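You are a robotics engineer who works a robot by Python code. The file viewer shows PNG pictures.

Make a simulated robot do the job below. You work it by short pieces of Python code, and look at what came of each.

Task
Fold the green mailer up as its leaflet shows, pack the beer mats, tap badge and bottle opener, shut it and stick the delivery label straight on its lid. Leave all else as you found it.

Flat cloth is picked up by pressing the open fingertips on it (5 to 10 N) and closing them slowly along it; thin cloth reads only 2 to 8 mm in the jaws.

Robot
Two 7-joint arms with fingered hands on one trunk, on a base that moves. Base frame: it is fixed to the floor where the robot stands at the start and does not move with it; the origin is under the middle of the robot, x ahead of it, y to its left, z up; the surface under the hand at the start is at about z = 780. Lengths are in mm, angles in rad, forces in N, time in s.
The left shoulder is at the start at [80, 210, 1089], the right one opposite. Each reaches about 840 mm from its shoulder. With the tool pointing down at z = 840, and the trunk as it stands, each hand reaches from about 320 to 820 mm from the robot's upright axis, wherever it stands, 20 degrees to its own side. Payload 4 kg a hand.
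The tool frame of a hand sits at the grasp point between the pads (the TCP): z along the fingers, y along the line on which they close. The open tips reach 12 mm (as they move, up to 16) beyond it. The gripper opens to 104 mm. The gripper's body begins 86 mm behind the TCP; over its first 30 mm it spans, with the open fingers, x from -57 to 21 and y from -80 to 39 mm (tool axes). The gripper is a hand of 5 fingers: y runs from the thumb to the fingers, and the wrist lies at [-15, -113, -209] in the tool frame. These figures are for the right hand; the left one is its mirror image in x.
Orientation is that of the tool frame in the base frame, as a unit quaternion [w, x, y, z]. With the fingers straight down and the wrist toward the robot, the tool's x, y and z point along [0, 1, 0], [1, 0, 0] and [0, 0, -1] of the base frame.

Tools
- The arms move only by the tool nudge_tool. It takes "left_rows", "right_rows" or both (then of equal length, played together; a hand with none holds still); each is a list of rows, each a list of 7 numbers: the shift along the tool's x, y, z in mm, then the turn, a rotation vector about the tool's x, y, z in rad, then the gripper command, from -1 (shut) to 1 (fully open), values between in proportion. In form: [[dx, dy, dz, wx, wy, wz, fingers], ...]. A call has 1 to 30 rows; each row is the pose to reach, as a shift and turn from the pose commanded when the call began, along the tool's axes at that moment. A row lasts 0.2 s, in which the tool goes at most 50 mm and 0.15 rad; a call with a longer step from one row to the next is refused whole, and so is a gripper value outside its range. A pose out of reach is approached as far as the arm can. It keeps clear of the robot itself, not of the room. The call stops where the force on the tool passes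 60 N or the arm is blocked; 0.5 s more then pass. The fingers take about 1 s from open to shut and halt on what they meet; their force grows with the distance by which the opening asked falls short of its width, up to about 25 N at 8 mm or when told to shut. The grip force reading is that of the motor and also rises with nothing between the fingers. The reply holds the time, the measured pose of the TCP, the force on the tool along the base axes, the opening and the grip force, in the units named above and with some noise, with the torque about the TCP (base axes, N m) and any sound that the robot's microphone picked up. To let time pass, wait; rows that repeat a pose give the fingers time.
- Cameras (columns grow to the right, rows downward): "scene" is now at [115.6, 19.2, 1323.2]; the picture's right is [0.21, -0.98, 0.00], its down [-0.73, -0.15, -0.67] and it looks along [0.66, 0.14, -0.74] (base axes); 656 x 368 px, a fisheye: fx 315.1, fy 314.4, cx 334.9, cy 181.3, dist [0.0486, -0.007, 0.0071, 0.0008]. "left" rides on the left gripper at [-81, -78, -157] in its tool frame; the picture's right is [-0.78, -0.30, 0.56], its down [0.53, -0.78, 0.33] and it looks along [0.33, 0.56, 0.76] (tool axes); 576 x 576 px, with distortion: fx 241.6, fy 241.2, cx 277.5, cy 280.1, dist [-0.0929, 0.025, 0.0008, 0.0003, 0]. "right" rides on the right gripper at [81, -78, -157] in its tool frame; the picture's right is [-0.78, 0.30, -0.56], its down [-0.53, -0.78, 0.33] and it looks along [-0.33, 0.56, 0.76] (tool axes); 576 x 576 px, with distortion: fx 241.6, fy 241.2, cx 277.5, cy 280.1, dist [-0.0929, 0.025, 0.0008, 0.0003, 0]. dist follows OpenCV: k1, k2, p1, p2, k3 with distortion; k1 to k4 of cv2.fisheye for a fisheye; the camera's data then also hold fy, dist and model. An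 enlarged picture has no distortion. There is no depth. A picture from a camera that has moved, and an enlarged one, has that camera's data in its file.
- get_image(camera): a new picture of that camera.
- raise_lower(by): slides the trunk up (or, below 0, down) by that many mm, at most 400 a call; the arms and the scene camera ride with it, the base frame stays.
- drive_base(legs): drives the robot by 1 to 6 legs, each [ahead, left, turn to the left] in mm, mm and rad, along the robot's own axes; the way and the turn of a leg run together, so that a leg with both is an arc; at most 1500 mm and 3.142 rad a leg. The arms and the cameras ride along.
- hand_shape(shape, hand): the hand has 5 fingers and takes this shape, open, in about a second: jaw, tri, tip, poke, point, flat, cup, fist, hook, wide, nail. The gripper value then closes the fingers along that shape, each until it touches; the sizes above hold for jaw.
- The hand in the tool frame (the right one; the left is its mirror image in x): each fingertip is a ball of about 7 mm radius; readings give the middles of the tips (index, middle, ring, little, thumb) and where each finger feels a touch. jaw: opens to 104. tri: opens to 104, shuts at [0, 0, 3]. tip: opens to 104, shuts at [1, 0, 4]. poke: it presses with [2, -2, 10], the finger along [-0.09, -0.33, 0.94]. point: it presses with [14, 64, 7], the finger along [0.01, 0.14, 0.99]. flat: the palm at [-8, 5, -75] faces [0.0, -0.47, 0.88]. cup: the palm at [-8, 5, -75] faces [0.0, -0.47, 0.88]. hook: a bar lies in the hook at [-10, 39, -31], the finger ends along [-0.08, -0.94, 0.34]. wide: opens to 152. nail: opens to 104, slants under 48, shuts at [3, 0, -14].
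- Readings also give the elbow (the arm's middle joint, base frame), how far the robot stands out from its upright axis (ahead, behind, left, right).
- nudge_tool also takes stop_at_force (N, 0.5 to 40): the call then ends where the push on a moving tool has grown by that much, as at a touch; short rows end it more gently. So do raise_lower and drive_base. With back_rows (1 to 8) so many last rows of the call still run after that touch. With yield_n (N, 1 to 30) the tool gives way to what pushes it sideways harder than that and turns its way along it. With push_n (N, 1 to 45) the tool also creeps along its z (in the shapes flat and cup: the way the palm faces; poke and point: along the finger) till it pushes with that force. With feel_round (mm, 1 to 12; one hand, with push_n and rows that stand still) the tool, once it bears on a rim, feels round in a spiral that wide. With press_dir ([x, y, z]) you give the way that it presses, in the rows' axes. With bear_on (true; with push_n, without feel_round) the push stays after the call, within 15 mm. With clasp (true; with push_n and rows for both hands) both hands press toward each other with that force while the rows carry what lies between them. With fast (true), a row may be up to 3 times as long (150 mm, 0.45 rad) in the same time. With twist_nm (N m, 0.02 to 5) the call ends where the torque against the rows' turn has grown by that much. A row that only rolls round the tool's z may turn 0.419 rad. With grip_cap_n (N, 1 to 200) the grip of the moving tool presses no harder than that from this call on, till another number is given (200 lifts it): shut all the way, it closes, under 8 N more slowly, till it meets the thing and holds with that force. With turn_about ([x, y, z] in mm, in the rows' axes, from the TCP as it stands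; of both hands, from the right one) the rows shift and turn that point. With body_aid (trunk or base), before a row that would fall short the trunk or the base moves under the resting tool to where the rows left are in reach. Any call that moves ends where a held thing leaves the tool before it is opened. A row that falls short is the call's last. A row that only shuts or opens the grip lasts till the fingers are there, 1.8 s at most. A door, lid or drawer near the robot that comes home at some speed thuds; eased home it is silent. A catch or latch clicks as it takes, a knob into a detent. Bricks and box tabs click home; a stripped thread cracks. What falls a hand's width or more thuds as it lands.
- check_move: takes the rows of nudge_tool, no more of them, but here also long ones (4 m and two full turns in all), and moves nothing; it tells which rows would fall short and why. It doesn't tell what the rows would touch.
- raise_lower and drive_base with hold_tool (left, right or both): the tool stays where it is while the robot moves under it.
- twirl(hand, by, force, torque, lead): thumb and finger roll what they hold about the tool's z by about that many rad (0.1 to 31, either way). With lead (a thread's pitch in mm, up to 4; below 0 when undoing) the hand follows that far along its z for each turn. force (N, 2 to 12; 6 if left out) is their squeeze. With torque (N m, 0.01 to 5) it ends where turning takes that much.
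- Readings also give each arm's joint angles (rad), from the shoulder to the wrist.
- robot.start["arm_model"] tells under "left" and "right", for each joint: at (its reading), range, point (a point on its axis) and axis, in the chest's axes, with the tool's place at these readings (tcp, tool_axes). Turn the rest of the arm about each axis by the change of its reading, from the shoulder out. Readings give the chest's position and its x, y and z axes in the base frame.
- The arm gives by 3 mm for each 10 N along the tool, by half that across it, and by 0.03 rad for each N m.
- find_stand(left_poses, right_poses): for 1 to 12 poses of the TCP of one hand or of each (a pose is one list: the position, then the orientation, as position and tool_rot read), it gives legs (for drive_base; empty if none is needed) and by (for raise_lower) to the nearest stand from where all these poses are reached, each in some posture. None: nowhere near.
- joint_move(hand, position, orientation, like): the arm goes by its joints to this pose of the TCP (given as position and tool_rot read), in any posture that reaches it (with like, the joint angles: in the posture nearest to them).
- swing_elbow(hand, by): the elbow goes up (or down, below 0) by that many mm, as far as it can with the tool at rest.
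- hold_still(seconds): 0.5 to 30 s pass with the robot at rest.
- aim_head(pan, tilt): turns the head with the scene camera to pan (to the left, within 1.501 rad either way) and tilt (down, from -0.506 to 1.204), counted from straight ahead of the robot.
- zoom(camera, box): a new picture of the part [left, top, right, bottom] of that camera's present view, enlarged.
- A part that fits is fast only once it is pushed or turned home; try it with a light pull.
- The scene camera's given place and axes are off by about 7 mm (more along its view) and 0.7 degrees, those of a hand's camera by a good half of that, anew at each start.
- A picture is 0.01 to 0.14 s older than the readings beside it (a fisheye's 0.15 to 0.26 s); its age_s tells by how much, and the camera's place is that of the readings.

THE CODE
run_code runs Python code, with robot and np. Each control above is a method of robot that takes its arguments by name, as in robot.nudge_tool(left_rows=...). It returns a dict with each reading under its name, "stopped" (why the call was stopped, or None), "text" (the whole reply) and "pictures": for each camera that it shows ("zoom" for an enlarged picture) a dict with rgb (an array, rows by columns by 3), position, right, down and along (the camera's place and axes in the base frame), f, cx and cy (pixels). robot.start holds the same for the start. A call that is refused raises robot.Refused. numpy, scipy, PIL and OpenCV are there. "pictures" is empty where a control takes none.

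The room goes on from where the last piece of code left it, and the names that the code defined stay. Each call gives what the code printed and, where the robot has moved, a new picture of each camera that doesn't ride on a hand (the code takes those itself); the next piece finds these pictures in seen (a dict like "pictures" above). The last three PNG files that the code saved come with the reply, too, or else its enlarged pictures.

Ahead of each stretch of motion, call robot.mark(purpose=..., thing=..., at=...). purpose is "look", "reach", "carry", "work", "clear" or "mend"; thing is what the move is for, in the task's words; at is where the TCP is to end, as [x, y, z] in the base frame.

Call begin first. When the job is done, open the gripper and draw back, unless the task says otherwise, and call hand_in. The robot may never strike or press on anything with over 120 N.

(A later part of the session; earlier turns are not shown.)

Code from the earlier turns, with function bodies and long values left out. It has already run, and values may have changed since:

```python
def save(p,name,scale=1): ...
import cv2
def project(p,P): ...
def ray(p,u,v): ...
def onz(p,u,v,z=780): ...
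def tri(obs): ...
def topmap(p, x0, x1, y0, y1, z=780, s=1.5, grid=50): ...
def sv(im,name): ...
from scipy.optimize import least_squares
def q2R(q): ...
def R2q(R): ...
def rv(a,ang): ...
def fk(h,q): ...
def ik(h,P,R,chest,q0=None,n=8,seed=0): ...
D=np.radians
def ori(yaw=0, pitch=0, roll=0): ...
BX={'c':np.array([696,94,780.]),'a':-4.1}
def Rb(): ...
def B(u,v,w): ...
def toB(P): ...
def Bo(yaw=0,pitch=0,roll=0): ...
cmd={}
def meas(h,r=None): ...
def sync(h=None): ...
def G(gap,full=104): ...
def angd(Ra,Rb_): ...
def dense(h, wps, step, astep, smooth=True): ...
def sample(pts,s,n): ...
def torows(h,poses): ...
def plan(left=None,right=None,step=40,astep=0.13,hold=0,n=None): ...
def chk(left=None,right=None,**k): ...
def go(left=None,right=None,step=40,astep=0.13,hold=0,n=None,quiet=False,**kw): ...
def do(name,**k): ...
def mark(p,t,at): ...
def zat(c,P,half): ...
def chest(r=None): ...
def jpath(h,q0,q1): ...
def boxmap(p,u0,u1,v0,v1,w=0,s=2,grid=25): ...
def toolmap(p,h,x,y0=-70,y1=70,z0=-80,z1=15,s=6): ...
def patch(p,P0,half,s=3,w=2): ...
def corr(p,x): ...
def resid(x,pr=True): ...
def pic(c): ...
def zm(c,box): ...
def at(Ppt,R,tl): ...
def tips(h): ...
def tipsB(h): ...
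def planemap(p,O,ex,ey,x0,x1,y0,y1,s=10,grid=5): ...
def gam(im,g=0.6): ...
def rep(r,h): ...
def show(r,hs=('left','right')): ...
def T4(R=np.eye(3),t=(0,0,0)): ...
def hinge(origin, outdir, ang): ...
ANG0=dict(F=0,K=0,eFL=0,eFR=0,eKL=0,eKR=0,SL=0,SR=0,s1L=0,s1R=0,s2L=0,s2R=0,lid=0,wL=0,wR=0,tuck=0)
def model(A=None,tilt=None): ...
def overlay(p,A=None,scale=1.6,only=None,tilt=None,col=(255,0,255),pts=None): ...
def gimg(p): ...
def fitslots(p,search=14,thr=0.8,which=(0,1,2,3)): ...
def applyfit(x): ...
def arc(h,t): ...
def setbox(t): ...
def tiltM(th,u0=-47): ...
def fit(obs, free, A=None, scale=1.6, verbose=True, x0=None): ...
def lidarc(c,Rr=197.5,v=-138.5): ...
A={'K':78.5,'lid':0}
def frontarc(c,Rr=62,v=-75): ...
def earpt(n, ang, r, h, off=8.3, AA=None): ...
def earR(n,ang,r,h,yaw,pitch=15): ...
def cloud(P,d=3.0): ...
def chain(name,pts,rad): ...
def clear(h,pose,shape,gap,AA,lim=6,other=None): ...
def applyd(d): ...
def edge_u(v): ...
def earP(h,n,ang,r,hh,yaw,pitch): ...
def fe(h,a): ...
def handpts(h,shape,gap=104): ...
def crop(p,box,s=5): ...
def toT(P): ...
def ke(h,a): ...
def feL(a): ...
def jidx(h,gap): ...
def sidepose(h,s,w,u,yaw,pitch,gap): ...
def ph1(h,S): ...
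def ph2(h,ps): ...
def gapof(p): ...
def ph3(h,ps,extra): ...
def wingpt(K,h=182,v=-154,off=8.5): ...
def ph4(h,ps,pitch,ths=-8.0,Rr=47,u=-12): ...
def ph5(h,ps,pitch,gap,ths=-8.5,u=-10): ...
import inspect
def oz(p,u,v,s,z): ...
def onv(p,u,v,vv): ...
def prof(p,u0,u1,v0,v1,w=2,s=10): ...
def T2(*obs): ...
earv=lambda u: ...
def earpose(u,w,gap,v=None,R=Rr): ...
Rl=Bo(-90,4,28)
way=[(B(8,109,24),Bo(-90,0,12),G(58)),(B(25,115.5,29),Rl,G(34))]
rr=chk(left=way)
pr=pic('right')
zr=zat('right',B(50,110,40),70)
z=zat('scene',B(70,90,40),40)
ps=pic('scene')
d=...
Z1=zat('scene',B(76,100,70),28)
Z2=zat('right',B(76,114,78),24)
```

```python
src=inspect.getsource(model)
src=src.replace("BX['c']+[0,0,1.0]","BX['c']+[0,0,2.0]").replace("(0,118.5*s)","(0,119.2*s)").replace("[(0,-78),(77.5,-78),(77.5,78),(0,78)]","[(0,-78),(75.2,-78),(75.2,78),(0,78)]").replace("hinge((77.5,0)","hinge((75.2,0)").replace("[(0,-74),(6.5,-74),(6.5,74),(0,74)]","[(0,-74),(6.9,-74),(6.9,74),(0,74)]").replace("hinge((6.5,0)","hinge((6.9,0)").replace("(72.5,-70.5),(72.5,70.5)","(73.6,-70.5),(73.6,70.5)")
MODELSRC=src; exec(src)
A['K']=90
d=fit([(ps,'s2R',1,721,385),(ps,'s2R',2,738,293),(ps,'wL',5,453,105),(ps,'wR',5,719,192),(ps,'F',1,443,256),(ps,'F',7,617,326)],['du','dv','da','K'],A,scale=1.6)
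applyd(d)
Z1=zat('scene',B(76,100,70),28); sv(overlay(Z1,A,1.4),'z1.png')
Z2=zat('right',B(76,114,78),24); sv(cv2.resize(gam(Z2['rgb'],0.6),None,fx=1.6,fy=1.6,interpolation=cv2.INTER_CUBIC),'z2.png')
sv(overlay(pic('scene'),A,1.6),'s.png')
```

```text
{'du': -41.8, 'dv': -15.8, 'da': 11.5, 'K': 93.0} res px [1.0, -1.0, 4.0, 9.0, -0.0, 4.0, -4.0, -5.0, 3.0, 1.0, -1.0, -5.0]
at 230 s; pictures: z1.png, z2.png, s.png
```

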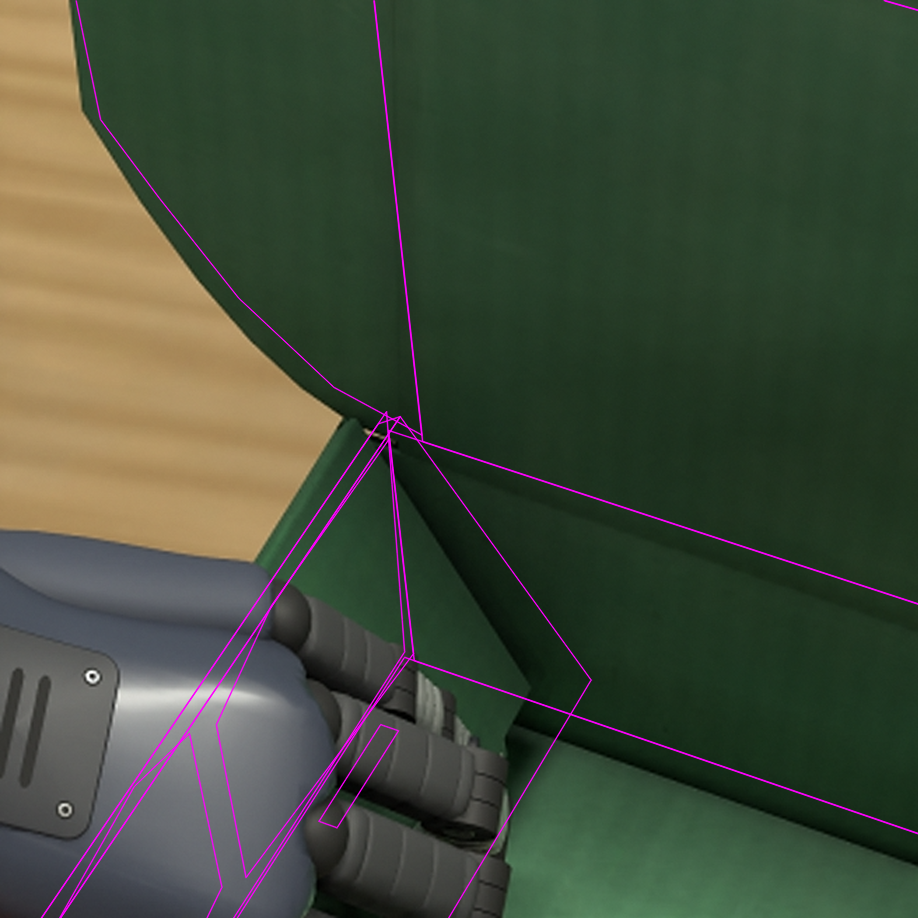

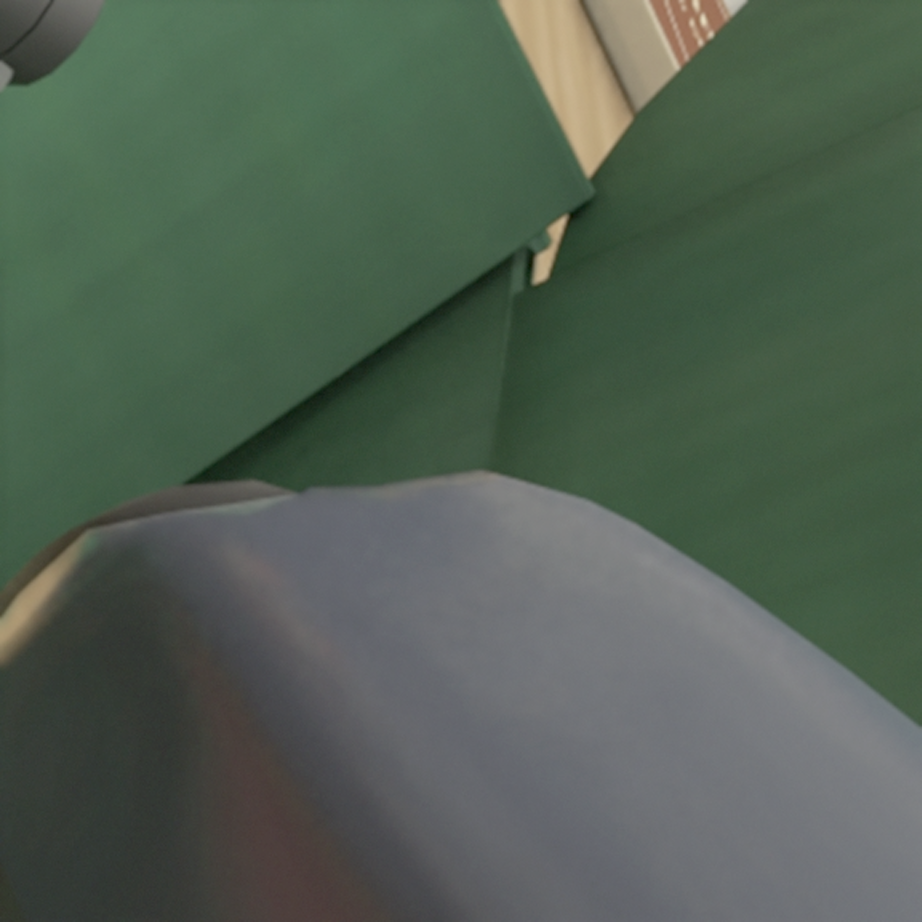

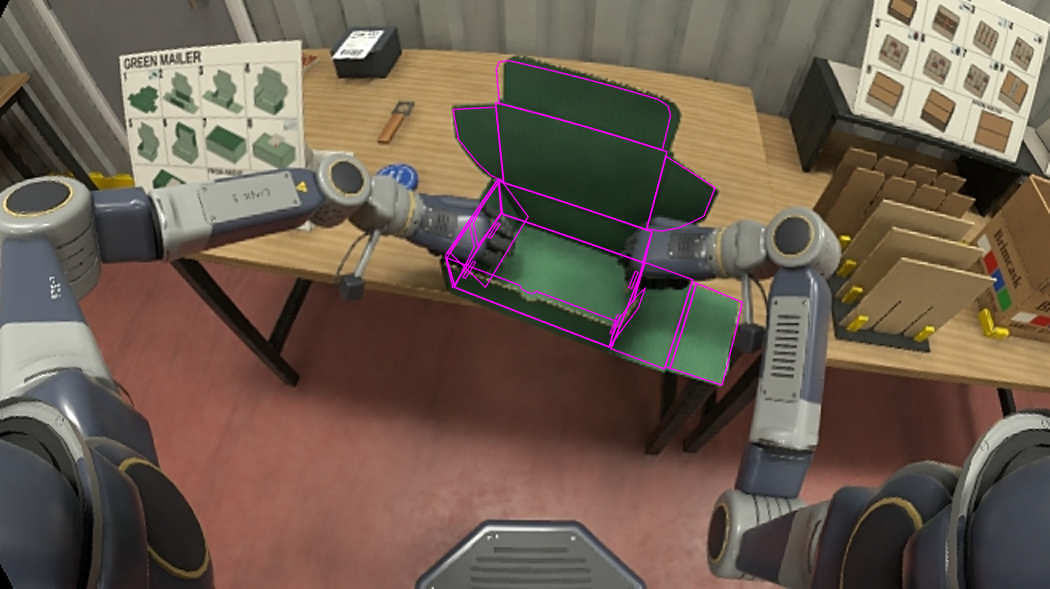

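```python
ZL=zat('scene',B(-20,60,40),62); sv(overlay(ZL,A,1.5),'z1.png')
ZR=zat('scene',B(-20,-170,20),62); sv(overlay(ZR,A,1.5),'z2.png')
ZT=zat('scene',B(70,0,200),100); sv(overlay(ZT,A,1.5),'z3.png')
```

```text
at 230 s; pictures: z1.png, z2.png, z3.png
```

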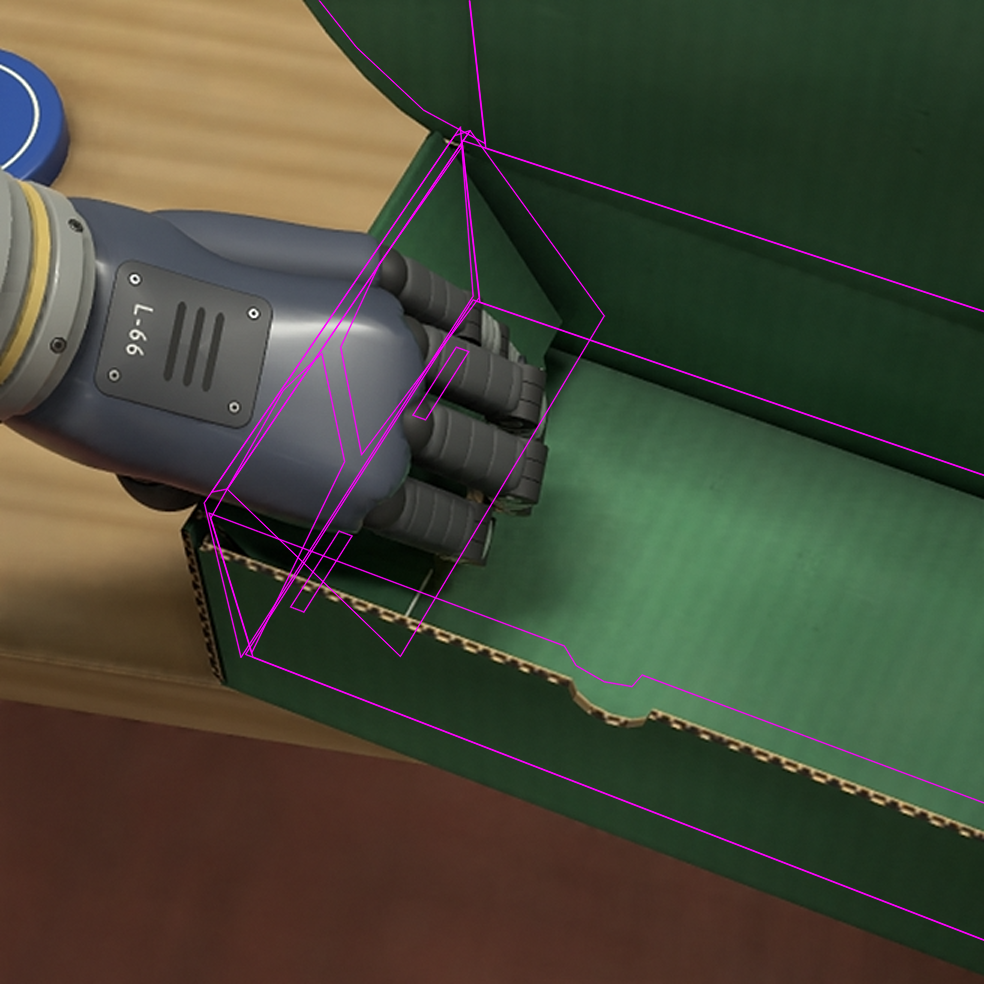

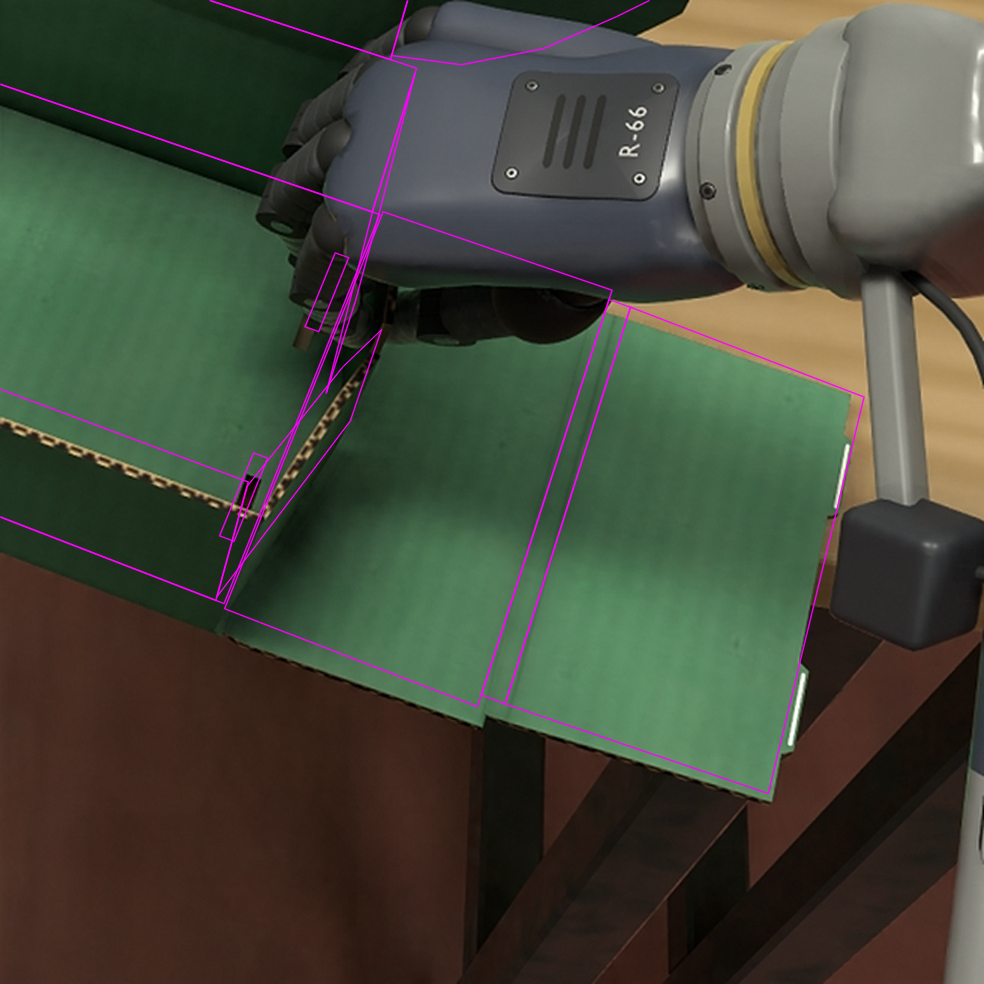

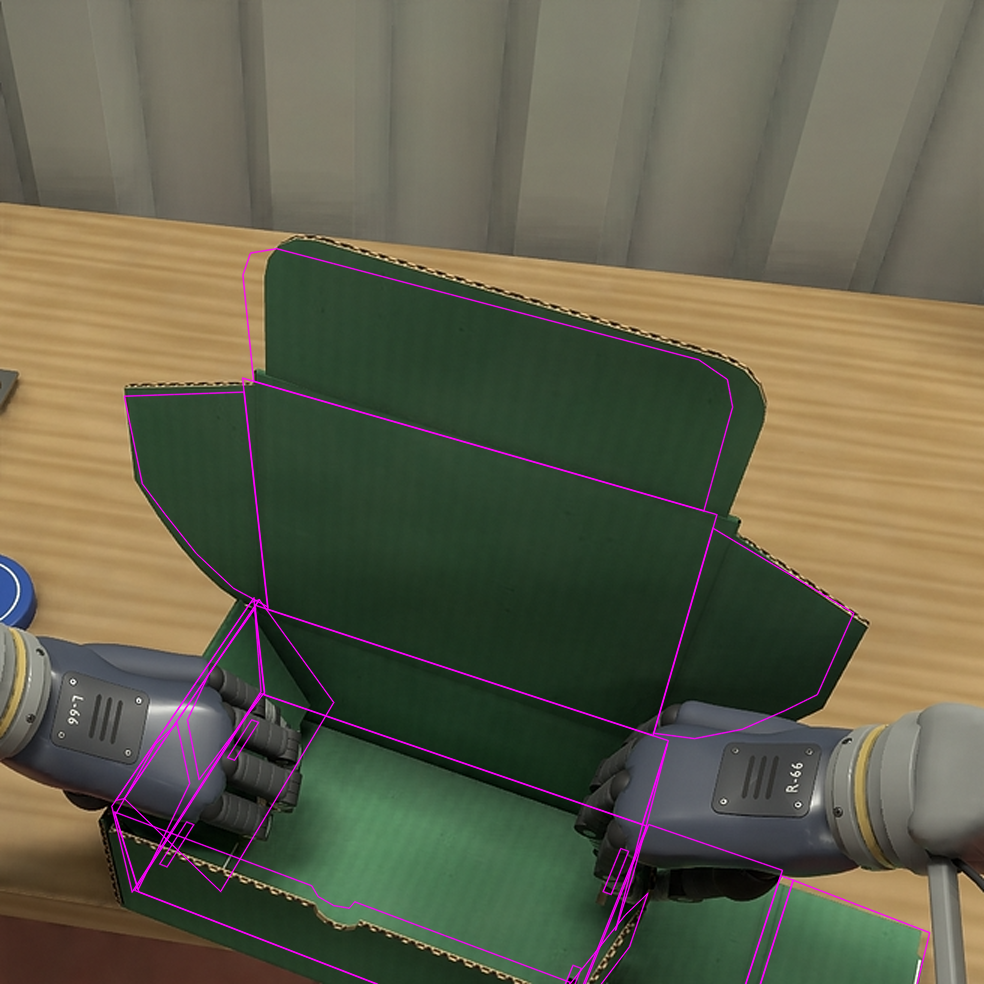

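```python
m=model(A); print(toB(m['SL'][0]),toB(m['SL'][3]),toB(m['lid'][1]),toB(m['lid'][2]),toB(m['K'][1]),toB(m['K'][2]))
obs=[(ZL,'SL',3,225,680),(ZR,'SR',0,229,633),(ZR,'SR',1,484,725),(ZR,'s2R',1,772,799),(ZR,'s2R',2,850,395),(ZL,'F',1,209,545),(ZR,'F',7,264,510),(ZT,'lid',2,256,375),(ZT,'lid',1,739,522),(ZL,'lid',3,468,150),(ZL,'SL',2,188,540)]
d=fit(obs,['du','dv','da','K','F','lid','SL','SR'],A,scale=1.5)
applyd(d); print(BX,[round(float(edge_u(v)),1) for v in (-300,-250,-120,0,120)])
print(tipsB('left'),tipsB('right'))
sv(overlay(ZL,A,1.5),'z1.png'); sv(overlay(ZT,A,1.5),'z3.png')
```

```text
[ 78.  119.2   2. ] [-78.  119.2   2. ] [  62.6 -108.   227.1] [ 62.6 108.  227.1] [  72.5 -116.    77.9] [ 72.5 116.   77.9]
{'du': -8.1, 'dv': -1.8, 'da': 1.4, 'K': 88.1, 'F': 87.0, 'lid': 4.0, 'SL': 88.6, 'SR': -0.6} res px [9.0, 10.0, 1.0, -5.0, 2.0, -2.0, 5.0, 6.0, 11.0, 8.0, -7.0, 1.0, -9.0, -8.0, -13.0, 2.0, -19.0, -17.0, 11.0, 7.0, 2.0, -5.0]
{'c': array([543.1, 116.1, 780. ]), 'a': np.float64(-2.8680610651353953)} [16.8, 5.9, -22.4, -48.6, -74.7]
[[-14.8  75.1  21.6]
 [  0.9  72.3  28. ]
 [ 13.2  72.6  41.1]
 [ 22.1  73.1  59.5]
 [-18.4 125.3  23.5]] [[  12.4 -123.9   39.2]
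 [  26.6 -121.    42.3]
 [  41.8 -117.2   51.6]
 [  52.5 -113.9   68.3]
 [  17.2 -135.    39.3]]
at 230 s; pictures: z1.png, z3.png
```

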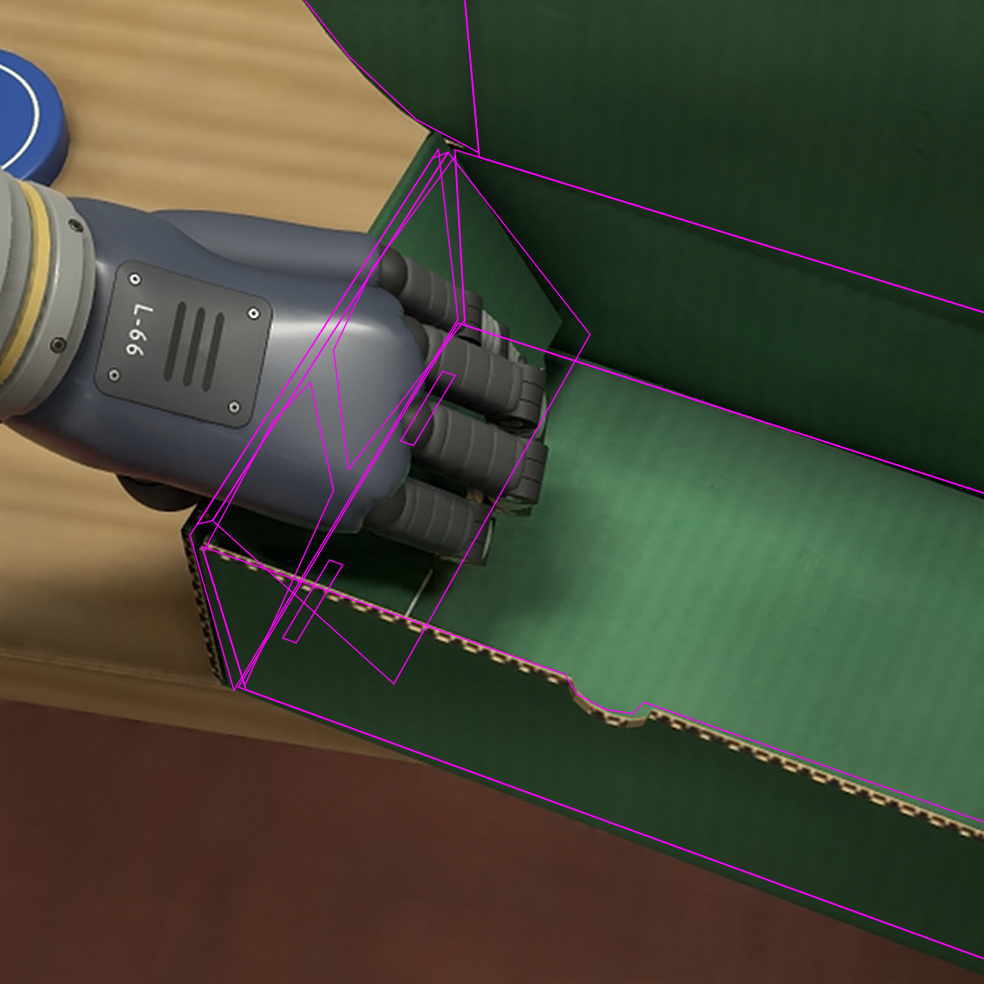

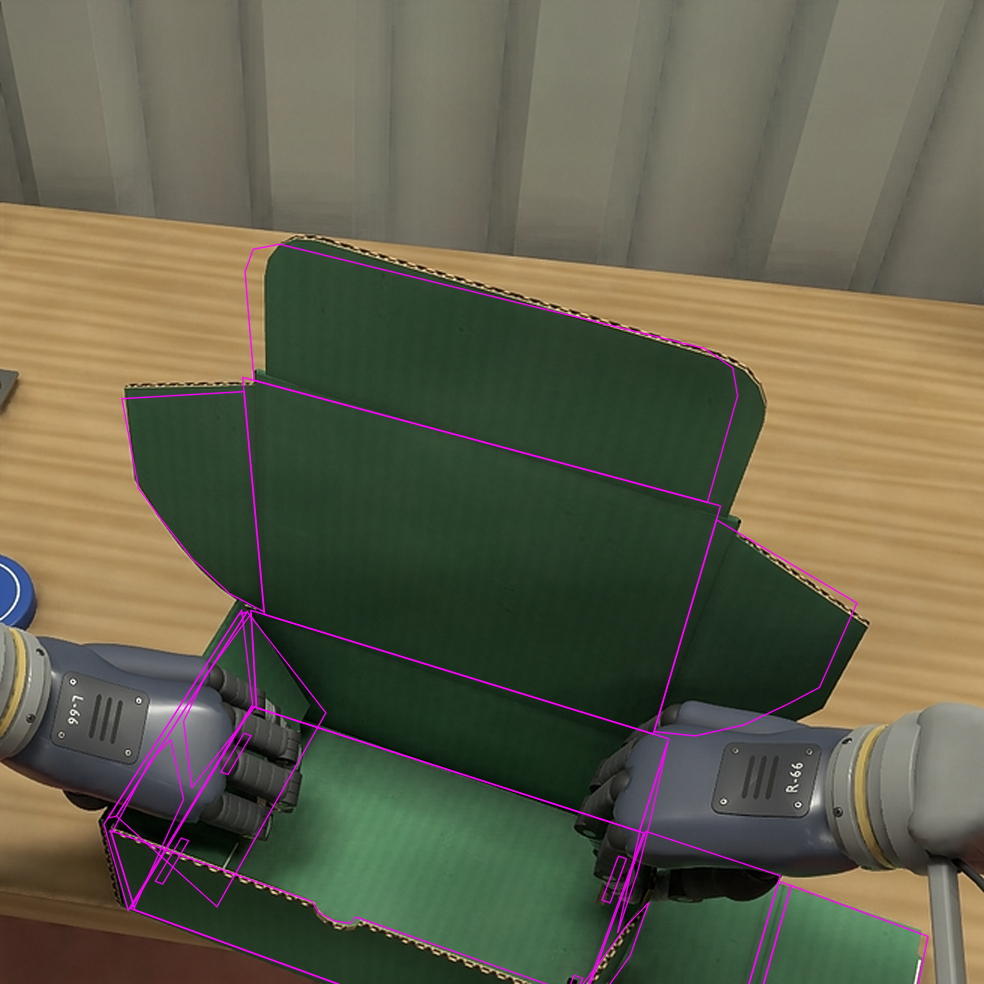

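```python
def fit6(obs,free,A,verbose=True):
    # obs: (pic,panel,vertex,col,row,scale); free: creases, du,dv,da,dw,ru,rv (deg)
    keep=dict(BX); full=dict(ANG0); full.update(A)
    def unpack(x):
        d=dict(zip(free,x)); BX.update(keep); BX['c']=B(d.get('du',0),d.get('dv',0),0); BX['a']=keep['a']+d.get('da',0)
        a=dict(full); a.update({k:v for k,v in d.items() if k in ANG0})
        return a,T4(rv([1,0,0],D(d.get('ru',0)))@rv([0,1,0],D(d.get('rv',0))),[0,0,d.get('dw',0)])
    def res(x):
        a,t=unpack(x); m=model(a,t); return np.concatenate([((project(p,m[n][i])+0.5)*s-0.5-[u,v]) for p,n,i,u,v,s in obs])
    s=least_squares(res,[full.get(k,0.) for k in free]); BX.update(keep)
    d=dict(zip(free,np.round(s.x,1).tolist()))
    if verbose: print(d,'res px',np.round(s.fun,0).tolist())
    return d
def tiltof(d): return T4(rv([1,0,0],D(d.get('ru',0)))@rv([0,1,0],D(d.get('rv',0))),[0,0,d.get('dw',0)])
obs6=[o+(1.5,) for o in obs]
d=fit6(obs6,['du','dv','da','K','F','SL','SR','ru','dw'],dict(A,lid=0.8))
d2=fit6(obs6,['du','dv','da','K','F','SL','SR','ru','rv','dw','lid'],dict(A,lid=0.8))
```

```text
{'du': -2.0, 'dv': 1.6, 'da': 1.1, 'K': 90.5, 'F': 87.6, 'SL': 88.5, 'SR': 3.0, 'ru': 3.1, 'dw': 1.7} res px [-2.0, 6.0, -2.0, 1.0, -1.0, -3.0, 2.0, -1.0, -2.0, 2.0, -4.0, -2.0, 4.0, 1.0, -0.0, -1.0, -1.0, -1.0, 3.0, 6.0, 2.0, -7.0]
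{'du': -0.7, 'dv': 1.4, 'da': 1.0, 'K': 90.8, 'F': 88.9, 'SL': 88.2, 'SR': 2.3, 'ru': 3.1, 'rv': -1.7, 'dw': 2.6, 'lid': -0.2} res px [1.0, 5.0, -1.0, -0.0, -2.0, -2.0, -2.0, 1.0, 1.0, -1.0, -1.0, -2.0, 4.0, 2.0, -3.0, -2.0, 0.0, -0.0, 2.0, 1.0, 1.0, -2.0]
at 230 s; pictures: none, as the robot has not moved
```

```python
applyd(dict(du=-1.5,dv=1.5,da=1.05,K=89.5,F=88,SL=88.5,SR=0,lid=0.8)); A.update(s1L=40,s2L=105)
Pr,Rr_=meas('right'); Pl,Rl_=meas('left'); print(toB(Pl),toB(Pr))
Rl=Bo(-90,4,36)
ub=toB(Pl)[0]
wayL=[(Pl,Rl_,G(56)),(B(ub+1,105,34),Bo(-86,4,32),G(60)),(B(ub+2,109,40),Rl,G(60))]
wayR=[(Pr+Rb()@np.array([1,2,1]),Rr_,-1)]
rr=chk(left=wayL,right=wayR)
if 'every row' in rr['text']:
    mark('mend','green mailer left inner panel',wayL[-1][0])
    r=go(left=wayL,right=wayR,n=5,hold=1,grip_cap_n=12)
    ZL=zat('scene',B(-20,60,40),62); sv(overlay(ZL,A,1.5),'z1.png')
    ZT=zat('scene',B(40,0,130),110); sv(overlay(ZT,A,1.5),'z3.png')
    zl=zat('left',B(-50,113,70),110); sv(cv2.resize(gam(zl['rgb'],0.7),None,fx=1.5,fy=1.5),'z2.png')
```

```text
[-12.6 104.2  26.6] [  14.9 -128.1   42.1]
every row is in reach
left fingertips at the last pose, as now bent (base frame): [[532.0, 199.0, 814.0], [545.0, 194.0, 823.0], [556.0, 192.0, 837.0], [562.0, 192.0, 857.0], [536.0, 249.0, 817.0]]
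right fingertips at the last pose, as now bent (base frame): [[548.0, -7.0, 813.0], [564.0, -4.0, 817.0], [579.0, -2.0, 826.0], [590.0, 0.0, 842.0], [554.0, -18.0, 814.0]]
t 231.7 stopped: 
  left B [-12.6 109.   37.9] F_B [ 0.6 -3.9 -0.5] T [0.14, 0.06, 0.07] gap 65.8 gf 0.1 elbow [ 176.  468. 1114.] q [ 0.77  1.38 -1.98  1.38 -0.68  0.58  0.96]
   touch [[-6.2, 39.6, -5.4], [10.1, 39.0, 6.4], None, None, None] meanF None idx,thumb [-14.8  65.6  34.4] [-10.3 145.7  32.8] []
  right B [  14.5 -123.8   42.2] F_B [-0.9  2.5 10.8] T [-0.1, -0.07, 0.12] gap 3.3 gf 12.6 elbow [ 256. -203.  869.] q [ 0.3   0.27 -0.12  1.7   0.83 -1.58 -1.4 ]
   touch [[5.9, -2.6, 2.2], [-12.1, 0.0, 3.5], [-28.4, 2.1, -1.6], [-43.5, 4.7, -12.3], [-0.4, -4.4, 1.4]] meanF None idx,thumb [   9.6 -121.9   38.8] [  16.3 -132.8   38.3] []
at 232 s; pictures: scene, z1.png, z3.png, z2.png
```

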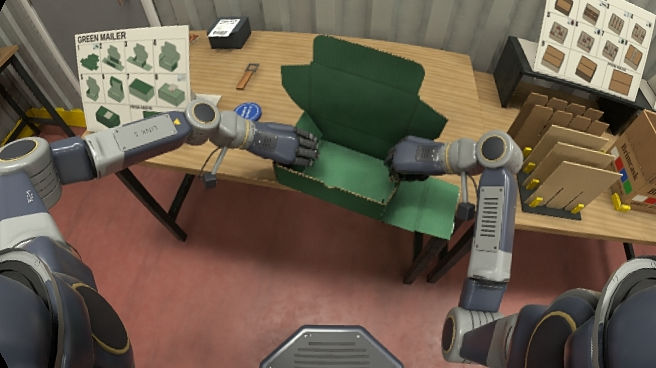

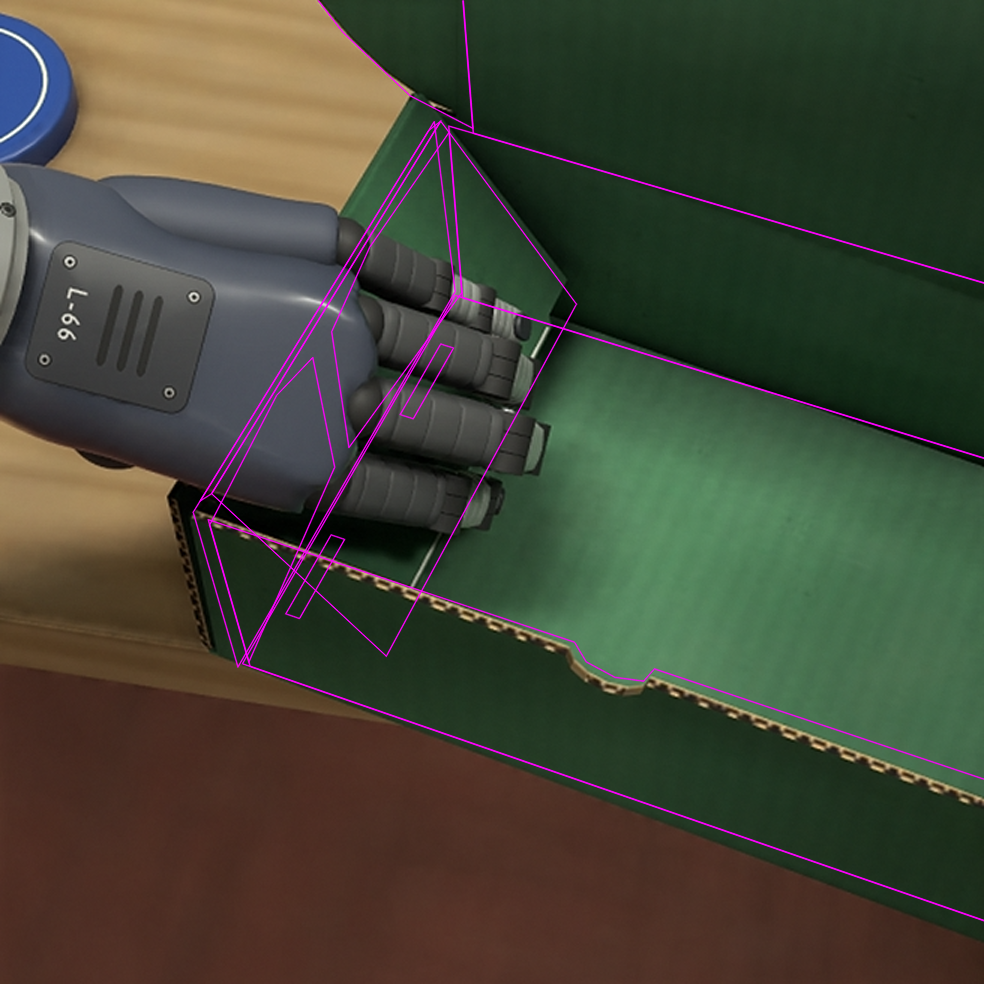

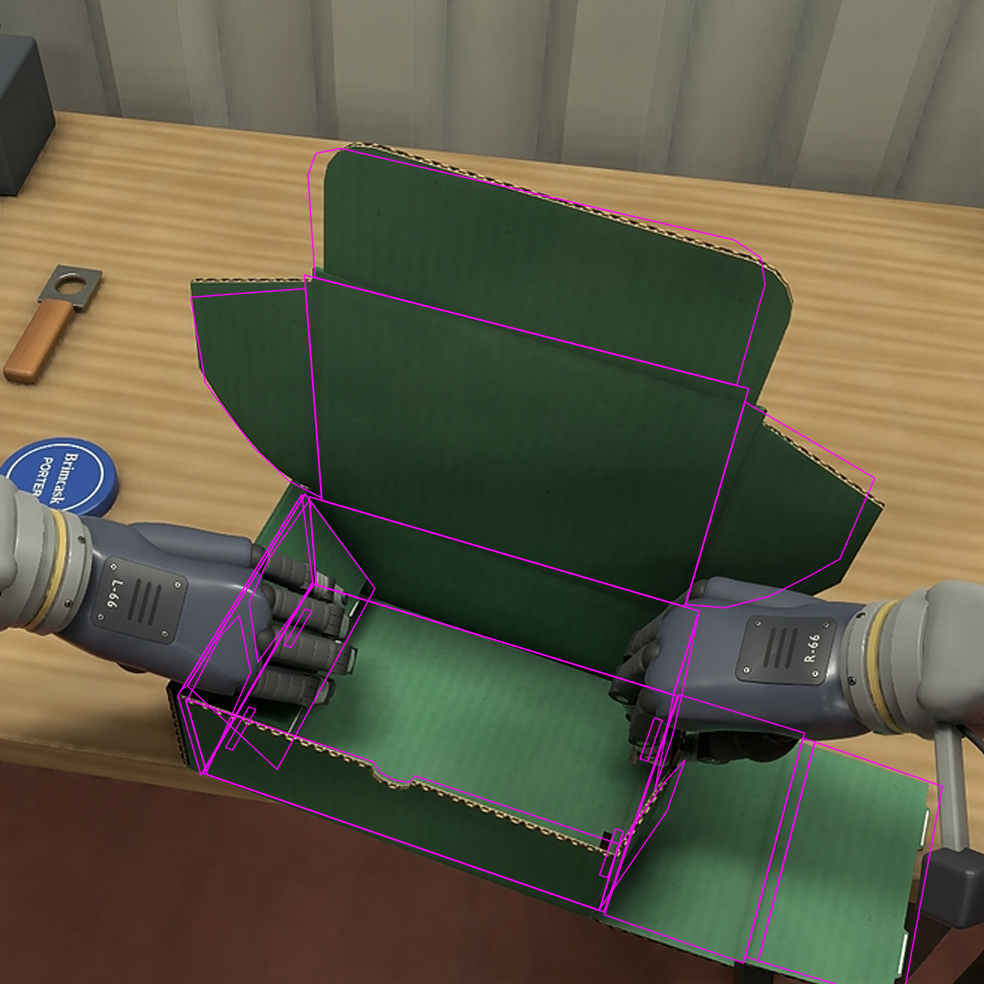

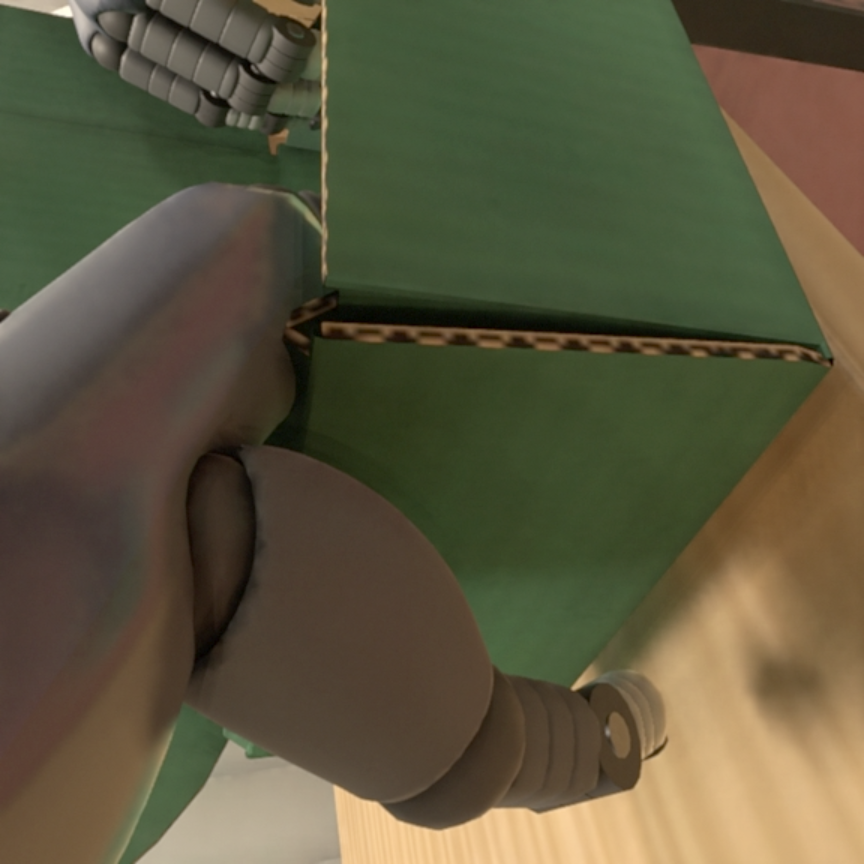

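```python
P,R=cmd['right']
mark('mend','green mailer back wall ear',meas('right')[0]+Rb()@np.array([0,9,3]))
r=go(right=[(P+Rb()@np.array([0.5,9,4.5]),R,-1)],n=2,hold=2,grip_cap_n=12); show(r,['left'])
ZL=zat('scene',B(-20,60,40),62); sv(overlay(ZL,A,1.5),'z1.png')
ZT=zat('scene',B(40,0,130),110); sv(overlay(ZT,A,1.5),'z3.png')
ZR=zat('scene',B(-20,-170,20),62); sv(overlay(ZR,A,1.5),'z2.png')
```

```text
t 233.4 stopped: 
  right B [  16.1 -117.6   42.6] F_B [-1.1 -0.9  3.5] T [-0.02, -0.05, 0.04] gap 3.2 gf 12.0 elbow [ 261. -202.  867.] q [ 0.29  0.28 -0.13  1.69  0.82 -1.56 -1.38]
   touch [[6.2, -3.1, 1.8], [-10.8, -1.5, 3.1], [-28.1, 1.0, -0.5], [-42.4, 3.9, -13.2], [1.2, -6.3, 2.6]] meanF [-1.1 -0.5  3.9] idx,thumb [  11.2 -115.7   39.2] [  17.6 -128.2   38.2] []
t 233.4 stopped: 
  left B [-10.7 110.6  38. ] F_B [ 1.2 -1.6 -0.4] T [0.02, -0.02, -0.01] gap 60.7 gf 0.1 elbow [ 175.  467. 1112.] q [ 0.78  1.37 -1.97  1.39 -0.68  0.58  0.96]
   touch [[-5.3, 33.0, -0.7], [9.2, 32.2, 7.1], None, None, None] meanF [ 0.7 -1.2 -1. ] idx,thumb [-13.1  72.7  33.4] [ -8.9 148.5  33. ] []
at 233 s; pictures: scene, z1.png, z3.png, z2.png
```

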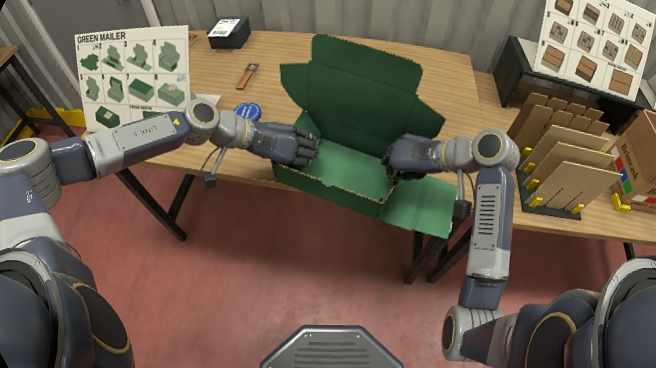

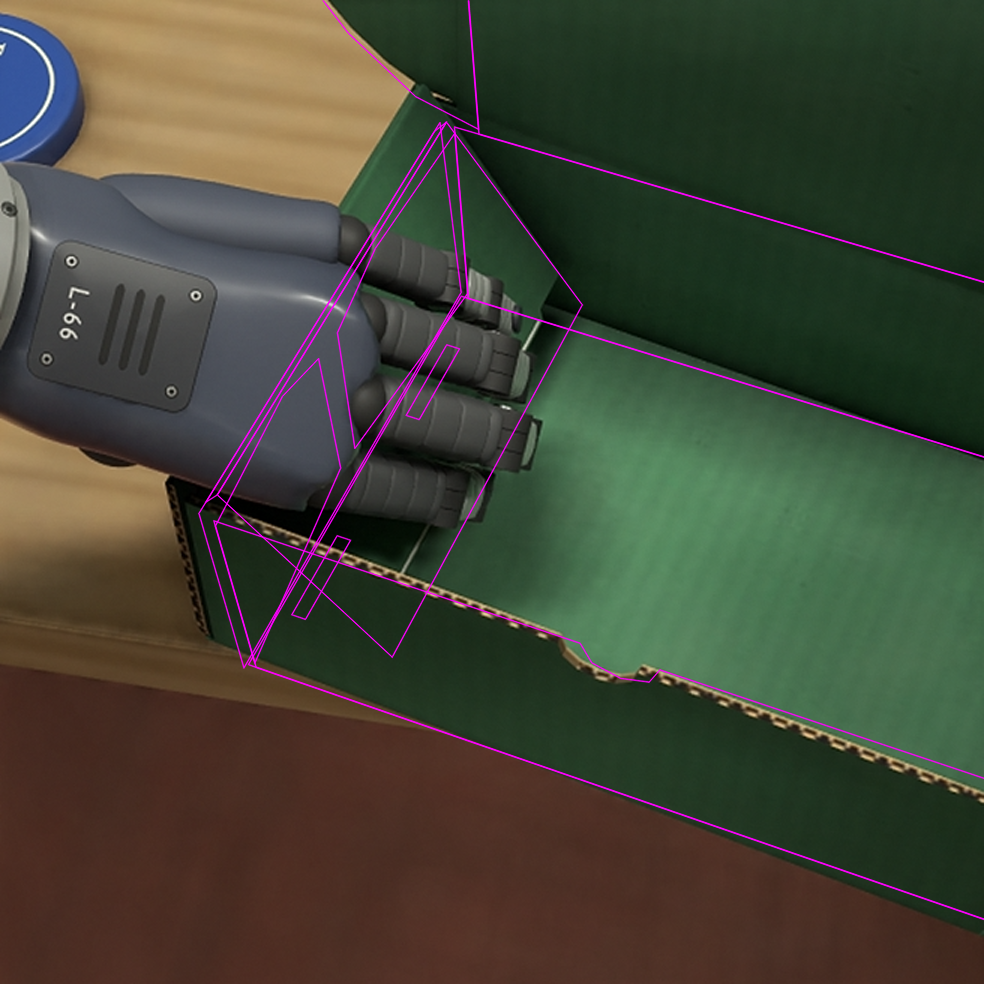

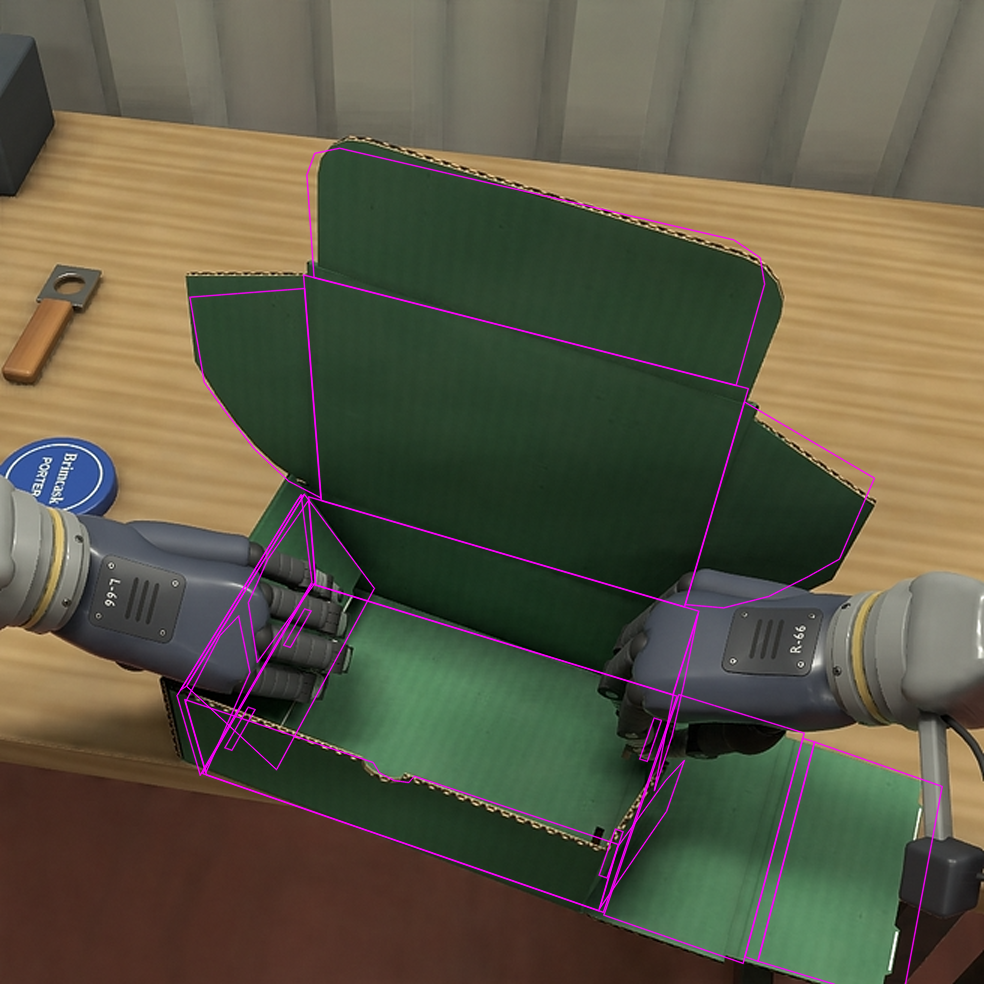

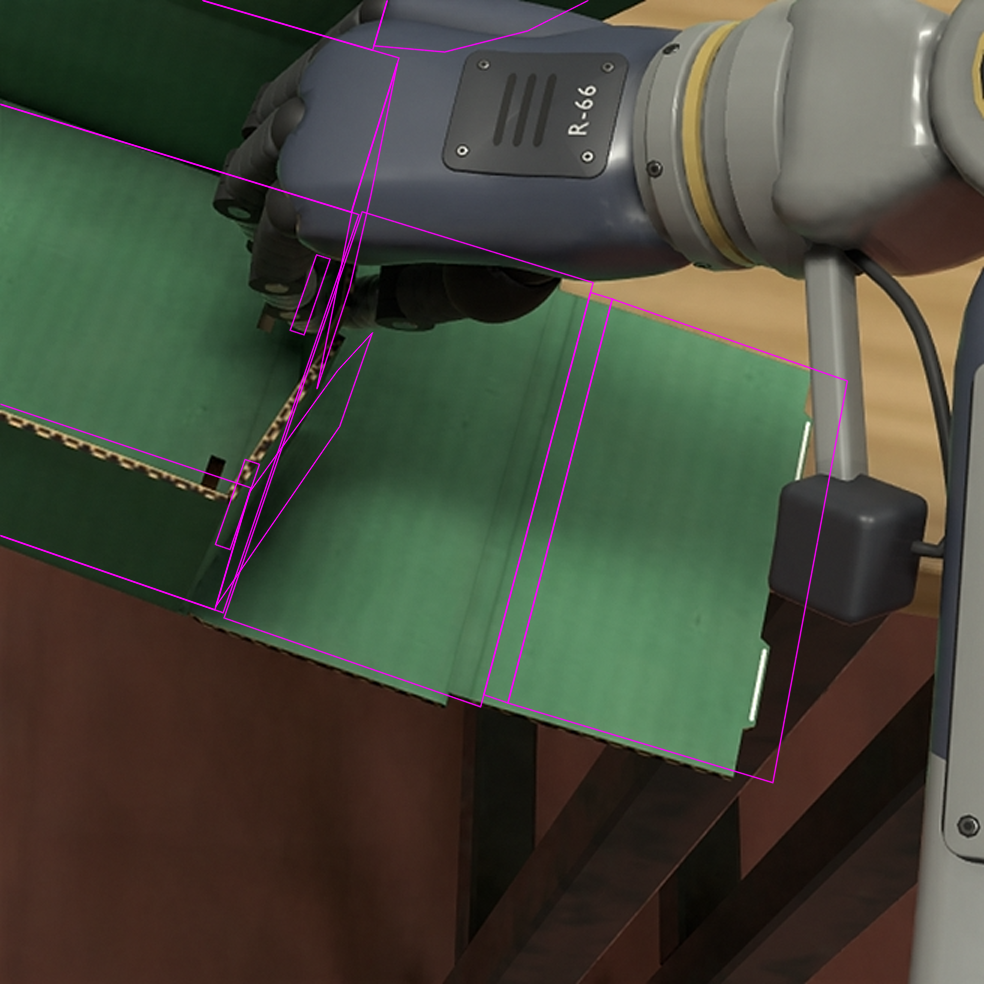

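```python
from scipy.ndimage import map_coordinates
def greenness(p):
    im=p['rgb'].astype(np.float32); return cv2.GaussianBlur((im[...,1]-im[...,0])/(im[...,1]+im[...,0]+12),(0,0),0.7)
def autofit(ps_,edges,free,A,x0=None,rng=(30,14,6,4),thr=0.085,verbose=True):
    # edges: (panel,i,j,off[,t0,t1]); silhouette green -> not green
    keep=dict(BX); full=dict(ANG0); full.update(A); gs=[greenness(p) for p in ps_]
    def pts(x):
        d=dict(zip(free,x)); BX.update(keep); BX['c']=B(d.get('du',0),d.get('dv',0),0); BX['a']=keep['a']+d.get('da',0)
        a=dict(full); a.update({k:v for k,v in d.items() if k in ANG0}); m=model(a,tiltof(d)); BX.update(keep); P=[];Q=[];C=[]
        for e in edges:
            n,i,j,off=e[:4]; t0,t1=e[4:6] if len(e)>4 else (0.08,0.92); V=m[n]; c=V.mean(0); nr=np.cross(V[1]-V[0],V[2]-V[1]); nr/=np.linalg.norm(nr)
            ref=np.sum(np.cross(V-c,np.roll(V,-1,0)-c),0); nr=ref/np.linalg.norm(ref)
            if n in('wR','eFR','eKL','eFL','eKR','wL'): pass
            L=np.linalg.norm(V[j]-V[i]); k=max(3,int(L*(t1-t0)/10))
            for t in np.linspace(t0,t1,k):
                q=V[i]+t*(V[j]-V[i])-off*nr; P.append(q); Q.append(q+(V[j]-V[i])/L); C.append(q+(c-q)*0.02)
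        return np.array(P),np.array(Q),np.array(C)
    x=np.array([ (x0 or {}).get(k,full.get(k,0.)) for k in free],float); xi=x.copy()
    for R_ in rng:
        P,Q,C=pts(x); T=[]
        for p,g in zip(ps_,gs):
            a,b,c=project(p,P),project(p,Q),project(p,C); t=b-a; t/=np.linalg.norm(t,axis=1)[:,None]; nn=np.c_[-t[:,1],t[:,0]]; nn*=-np.sign(((c-a)*nn).sum(1))[:,None]
            s=np.arange(-R_-3,R_+3.01,0.5); xy=a[:,None]+s[None,:,None]*nn[:,None]
            v=map_coordinates(g,[xy[...,1],xy[...,0]],order=1,cval=np.nan); ok=np.zeros(len(a),bool); tg=a.copy()
            for k in range(len(a)):
                w=v[k]; idx=[q for q in range(5,len(s)-6) if w[q]>=thr>w[q+1] and np.all(w[q-5:q]>thr) and np.all(w[q+1:q+6]<thr)]
                if idx: q=min(idx,key=lambda q:abs(s[q])); tg[k]=a[k]+nn[k]*(s[q]+0.5*(w[q]-thr)/(w[q]-w[q+1])); ok[k]=True
            T.append((p,tg,nn,ok))
        def res(x):
            P=pts(x)[0]; return np.concatenate([((project(p,P)-tg)*nn).sum(1)[ok] for p,tg,nn,ok in T]+[0.02*(x-xi)])
        s_=least_squares(res,x,loss='cauchy',f_scale=max(R_/6,0.7)); x=s_.x
    d=dict(zip(free,np.round(x,1).tolist()))
    if verbose: print(d,'n',[int(t[3].sum()) for t in T],'of',len(P),'med',np.median(abs(s_.fun)).round(2))
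    return d
ED_lid=[('tuck',3,4,0),('tuck',0,1,0,.2,.9),('tuck',6,7,0,.1,.8),('wL',4,5,0),('wL',5,6,0),('wR',4,5,0),('wR',5,6,0)]
ED_R=[('SR',0,1,0),('s2R',0,1,0),('s2R',2,3,0),('s2R',1,2,0,0.02,0.14),('s2R',1,2,0,0.42,0.58),('s2R',1,2,0,0.86,0.98)]
ED_F=[('F',8,0,2)]
Zb=zat('scene',B(0,-40,70),125)
d=autofit([Zb],ED_lid+ED_R+ED_F,['du','dv','da','K','SR','ru','rv','dw'],A,x0=dict(dv=9))
keep=dict(BX); Ak=dict(A); applyd(d); sv(overlay(Zb,A,1.5,tilt=tiltof(d)),'z1.png'); BX.update(keep); A.update(Ak)
```

```text
{'du': -0.5, 'dv': 10.0, 'da': 0.0, 'K': 91.0, 'SR': 4.3, 'ru': 4.1, 'rv': -0.1, 'dw': 5.4} n [84] of 84 med 0.18
at 233 s; pictures: z1.png
```

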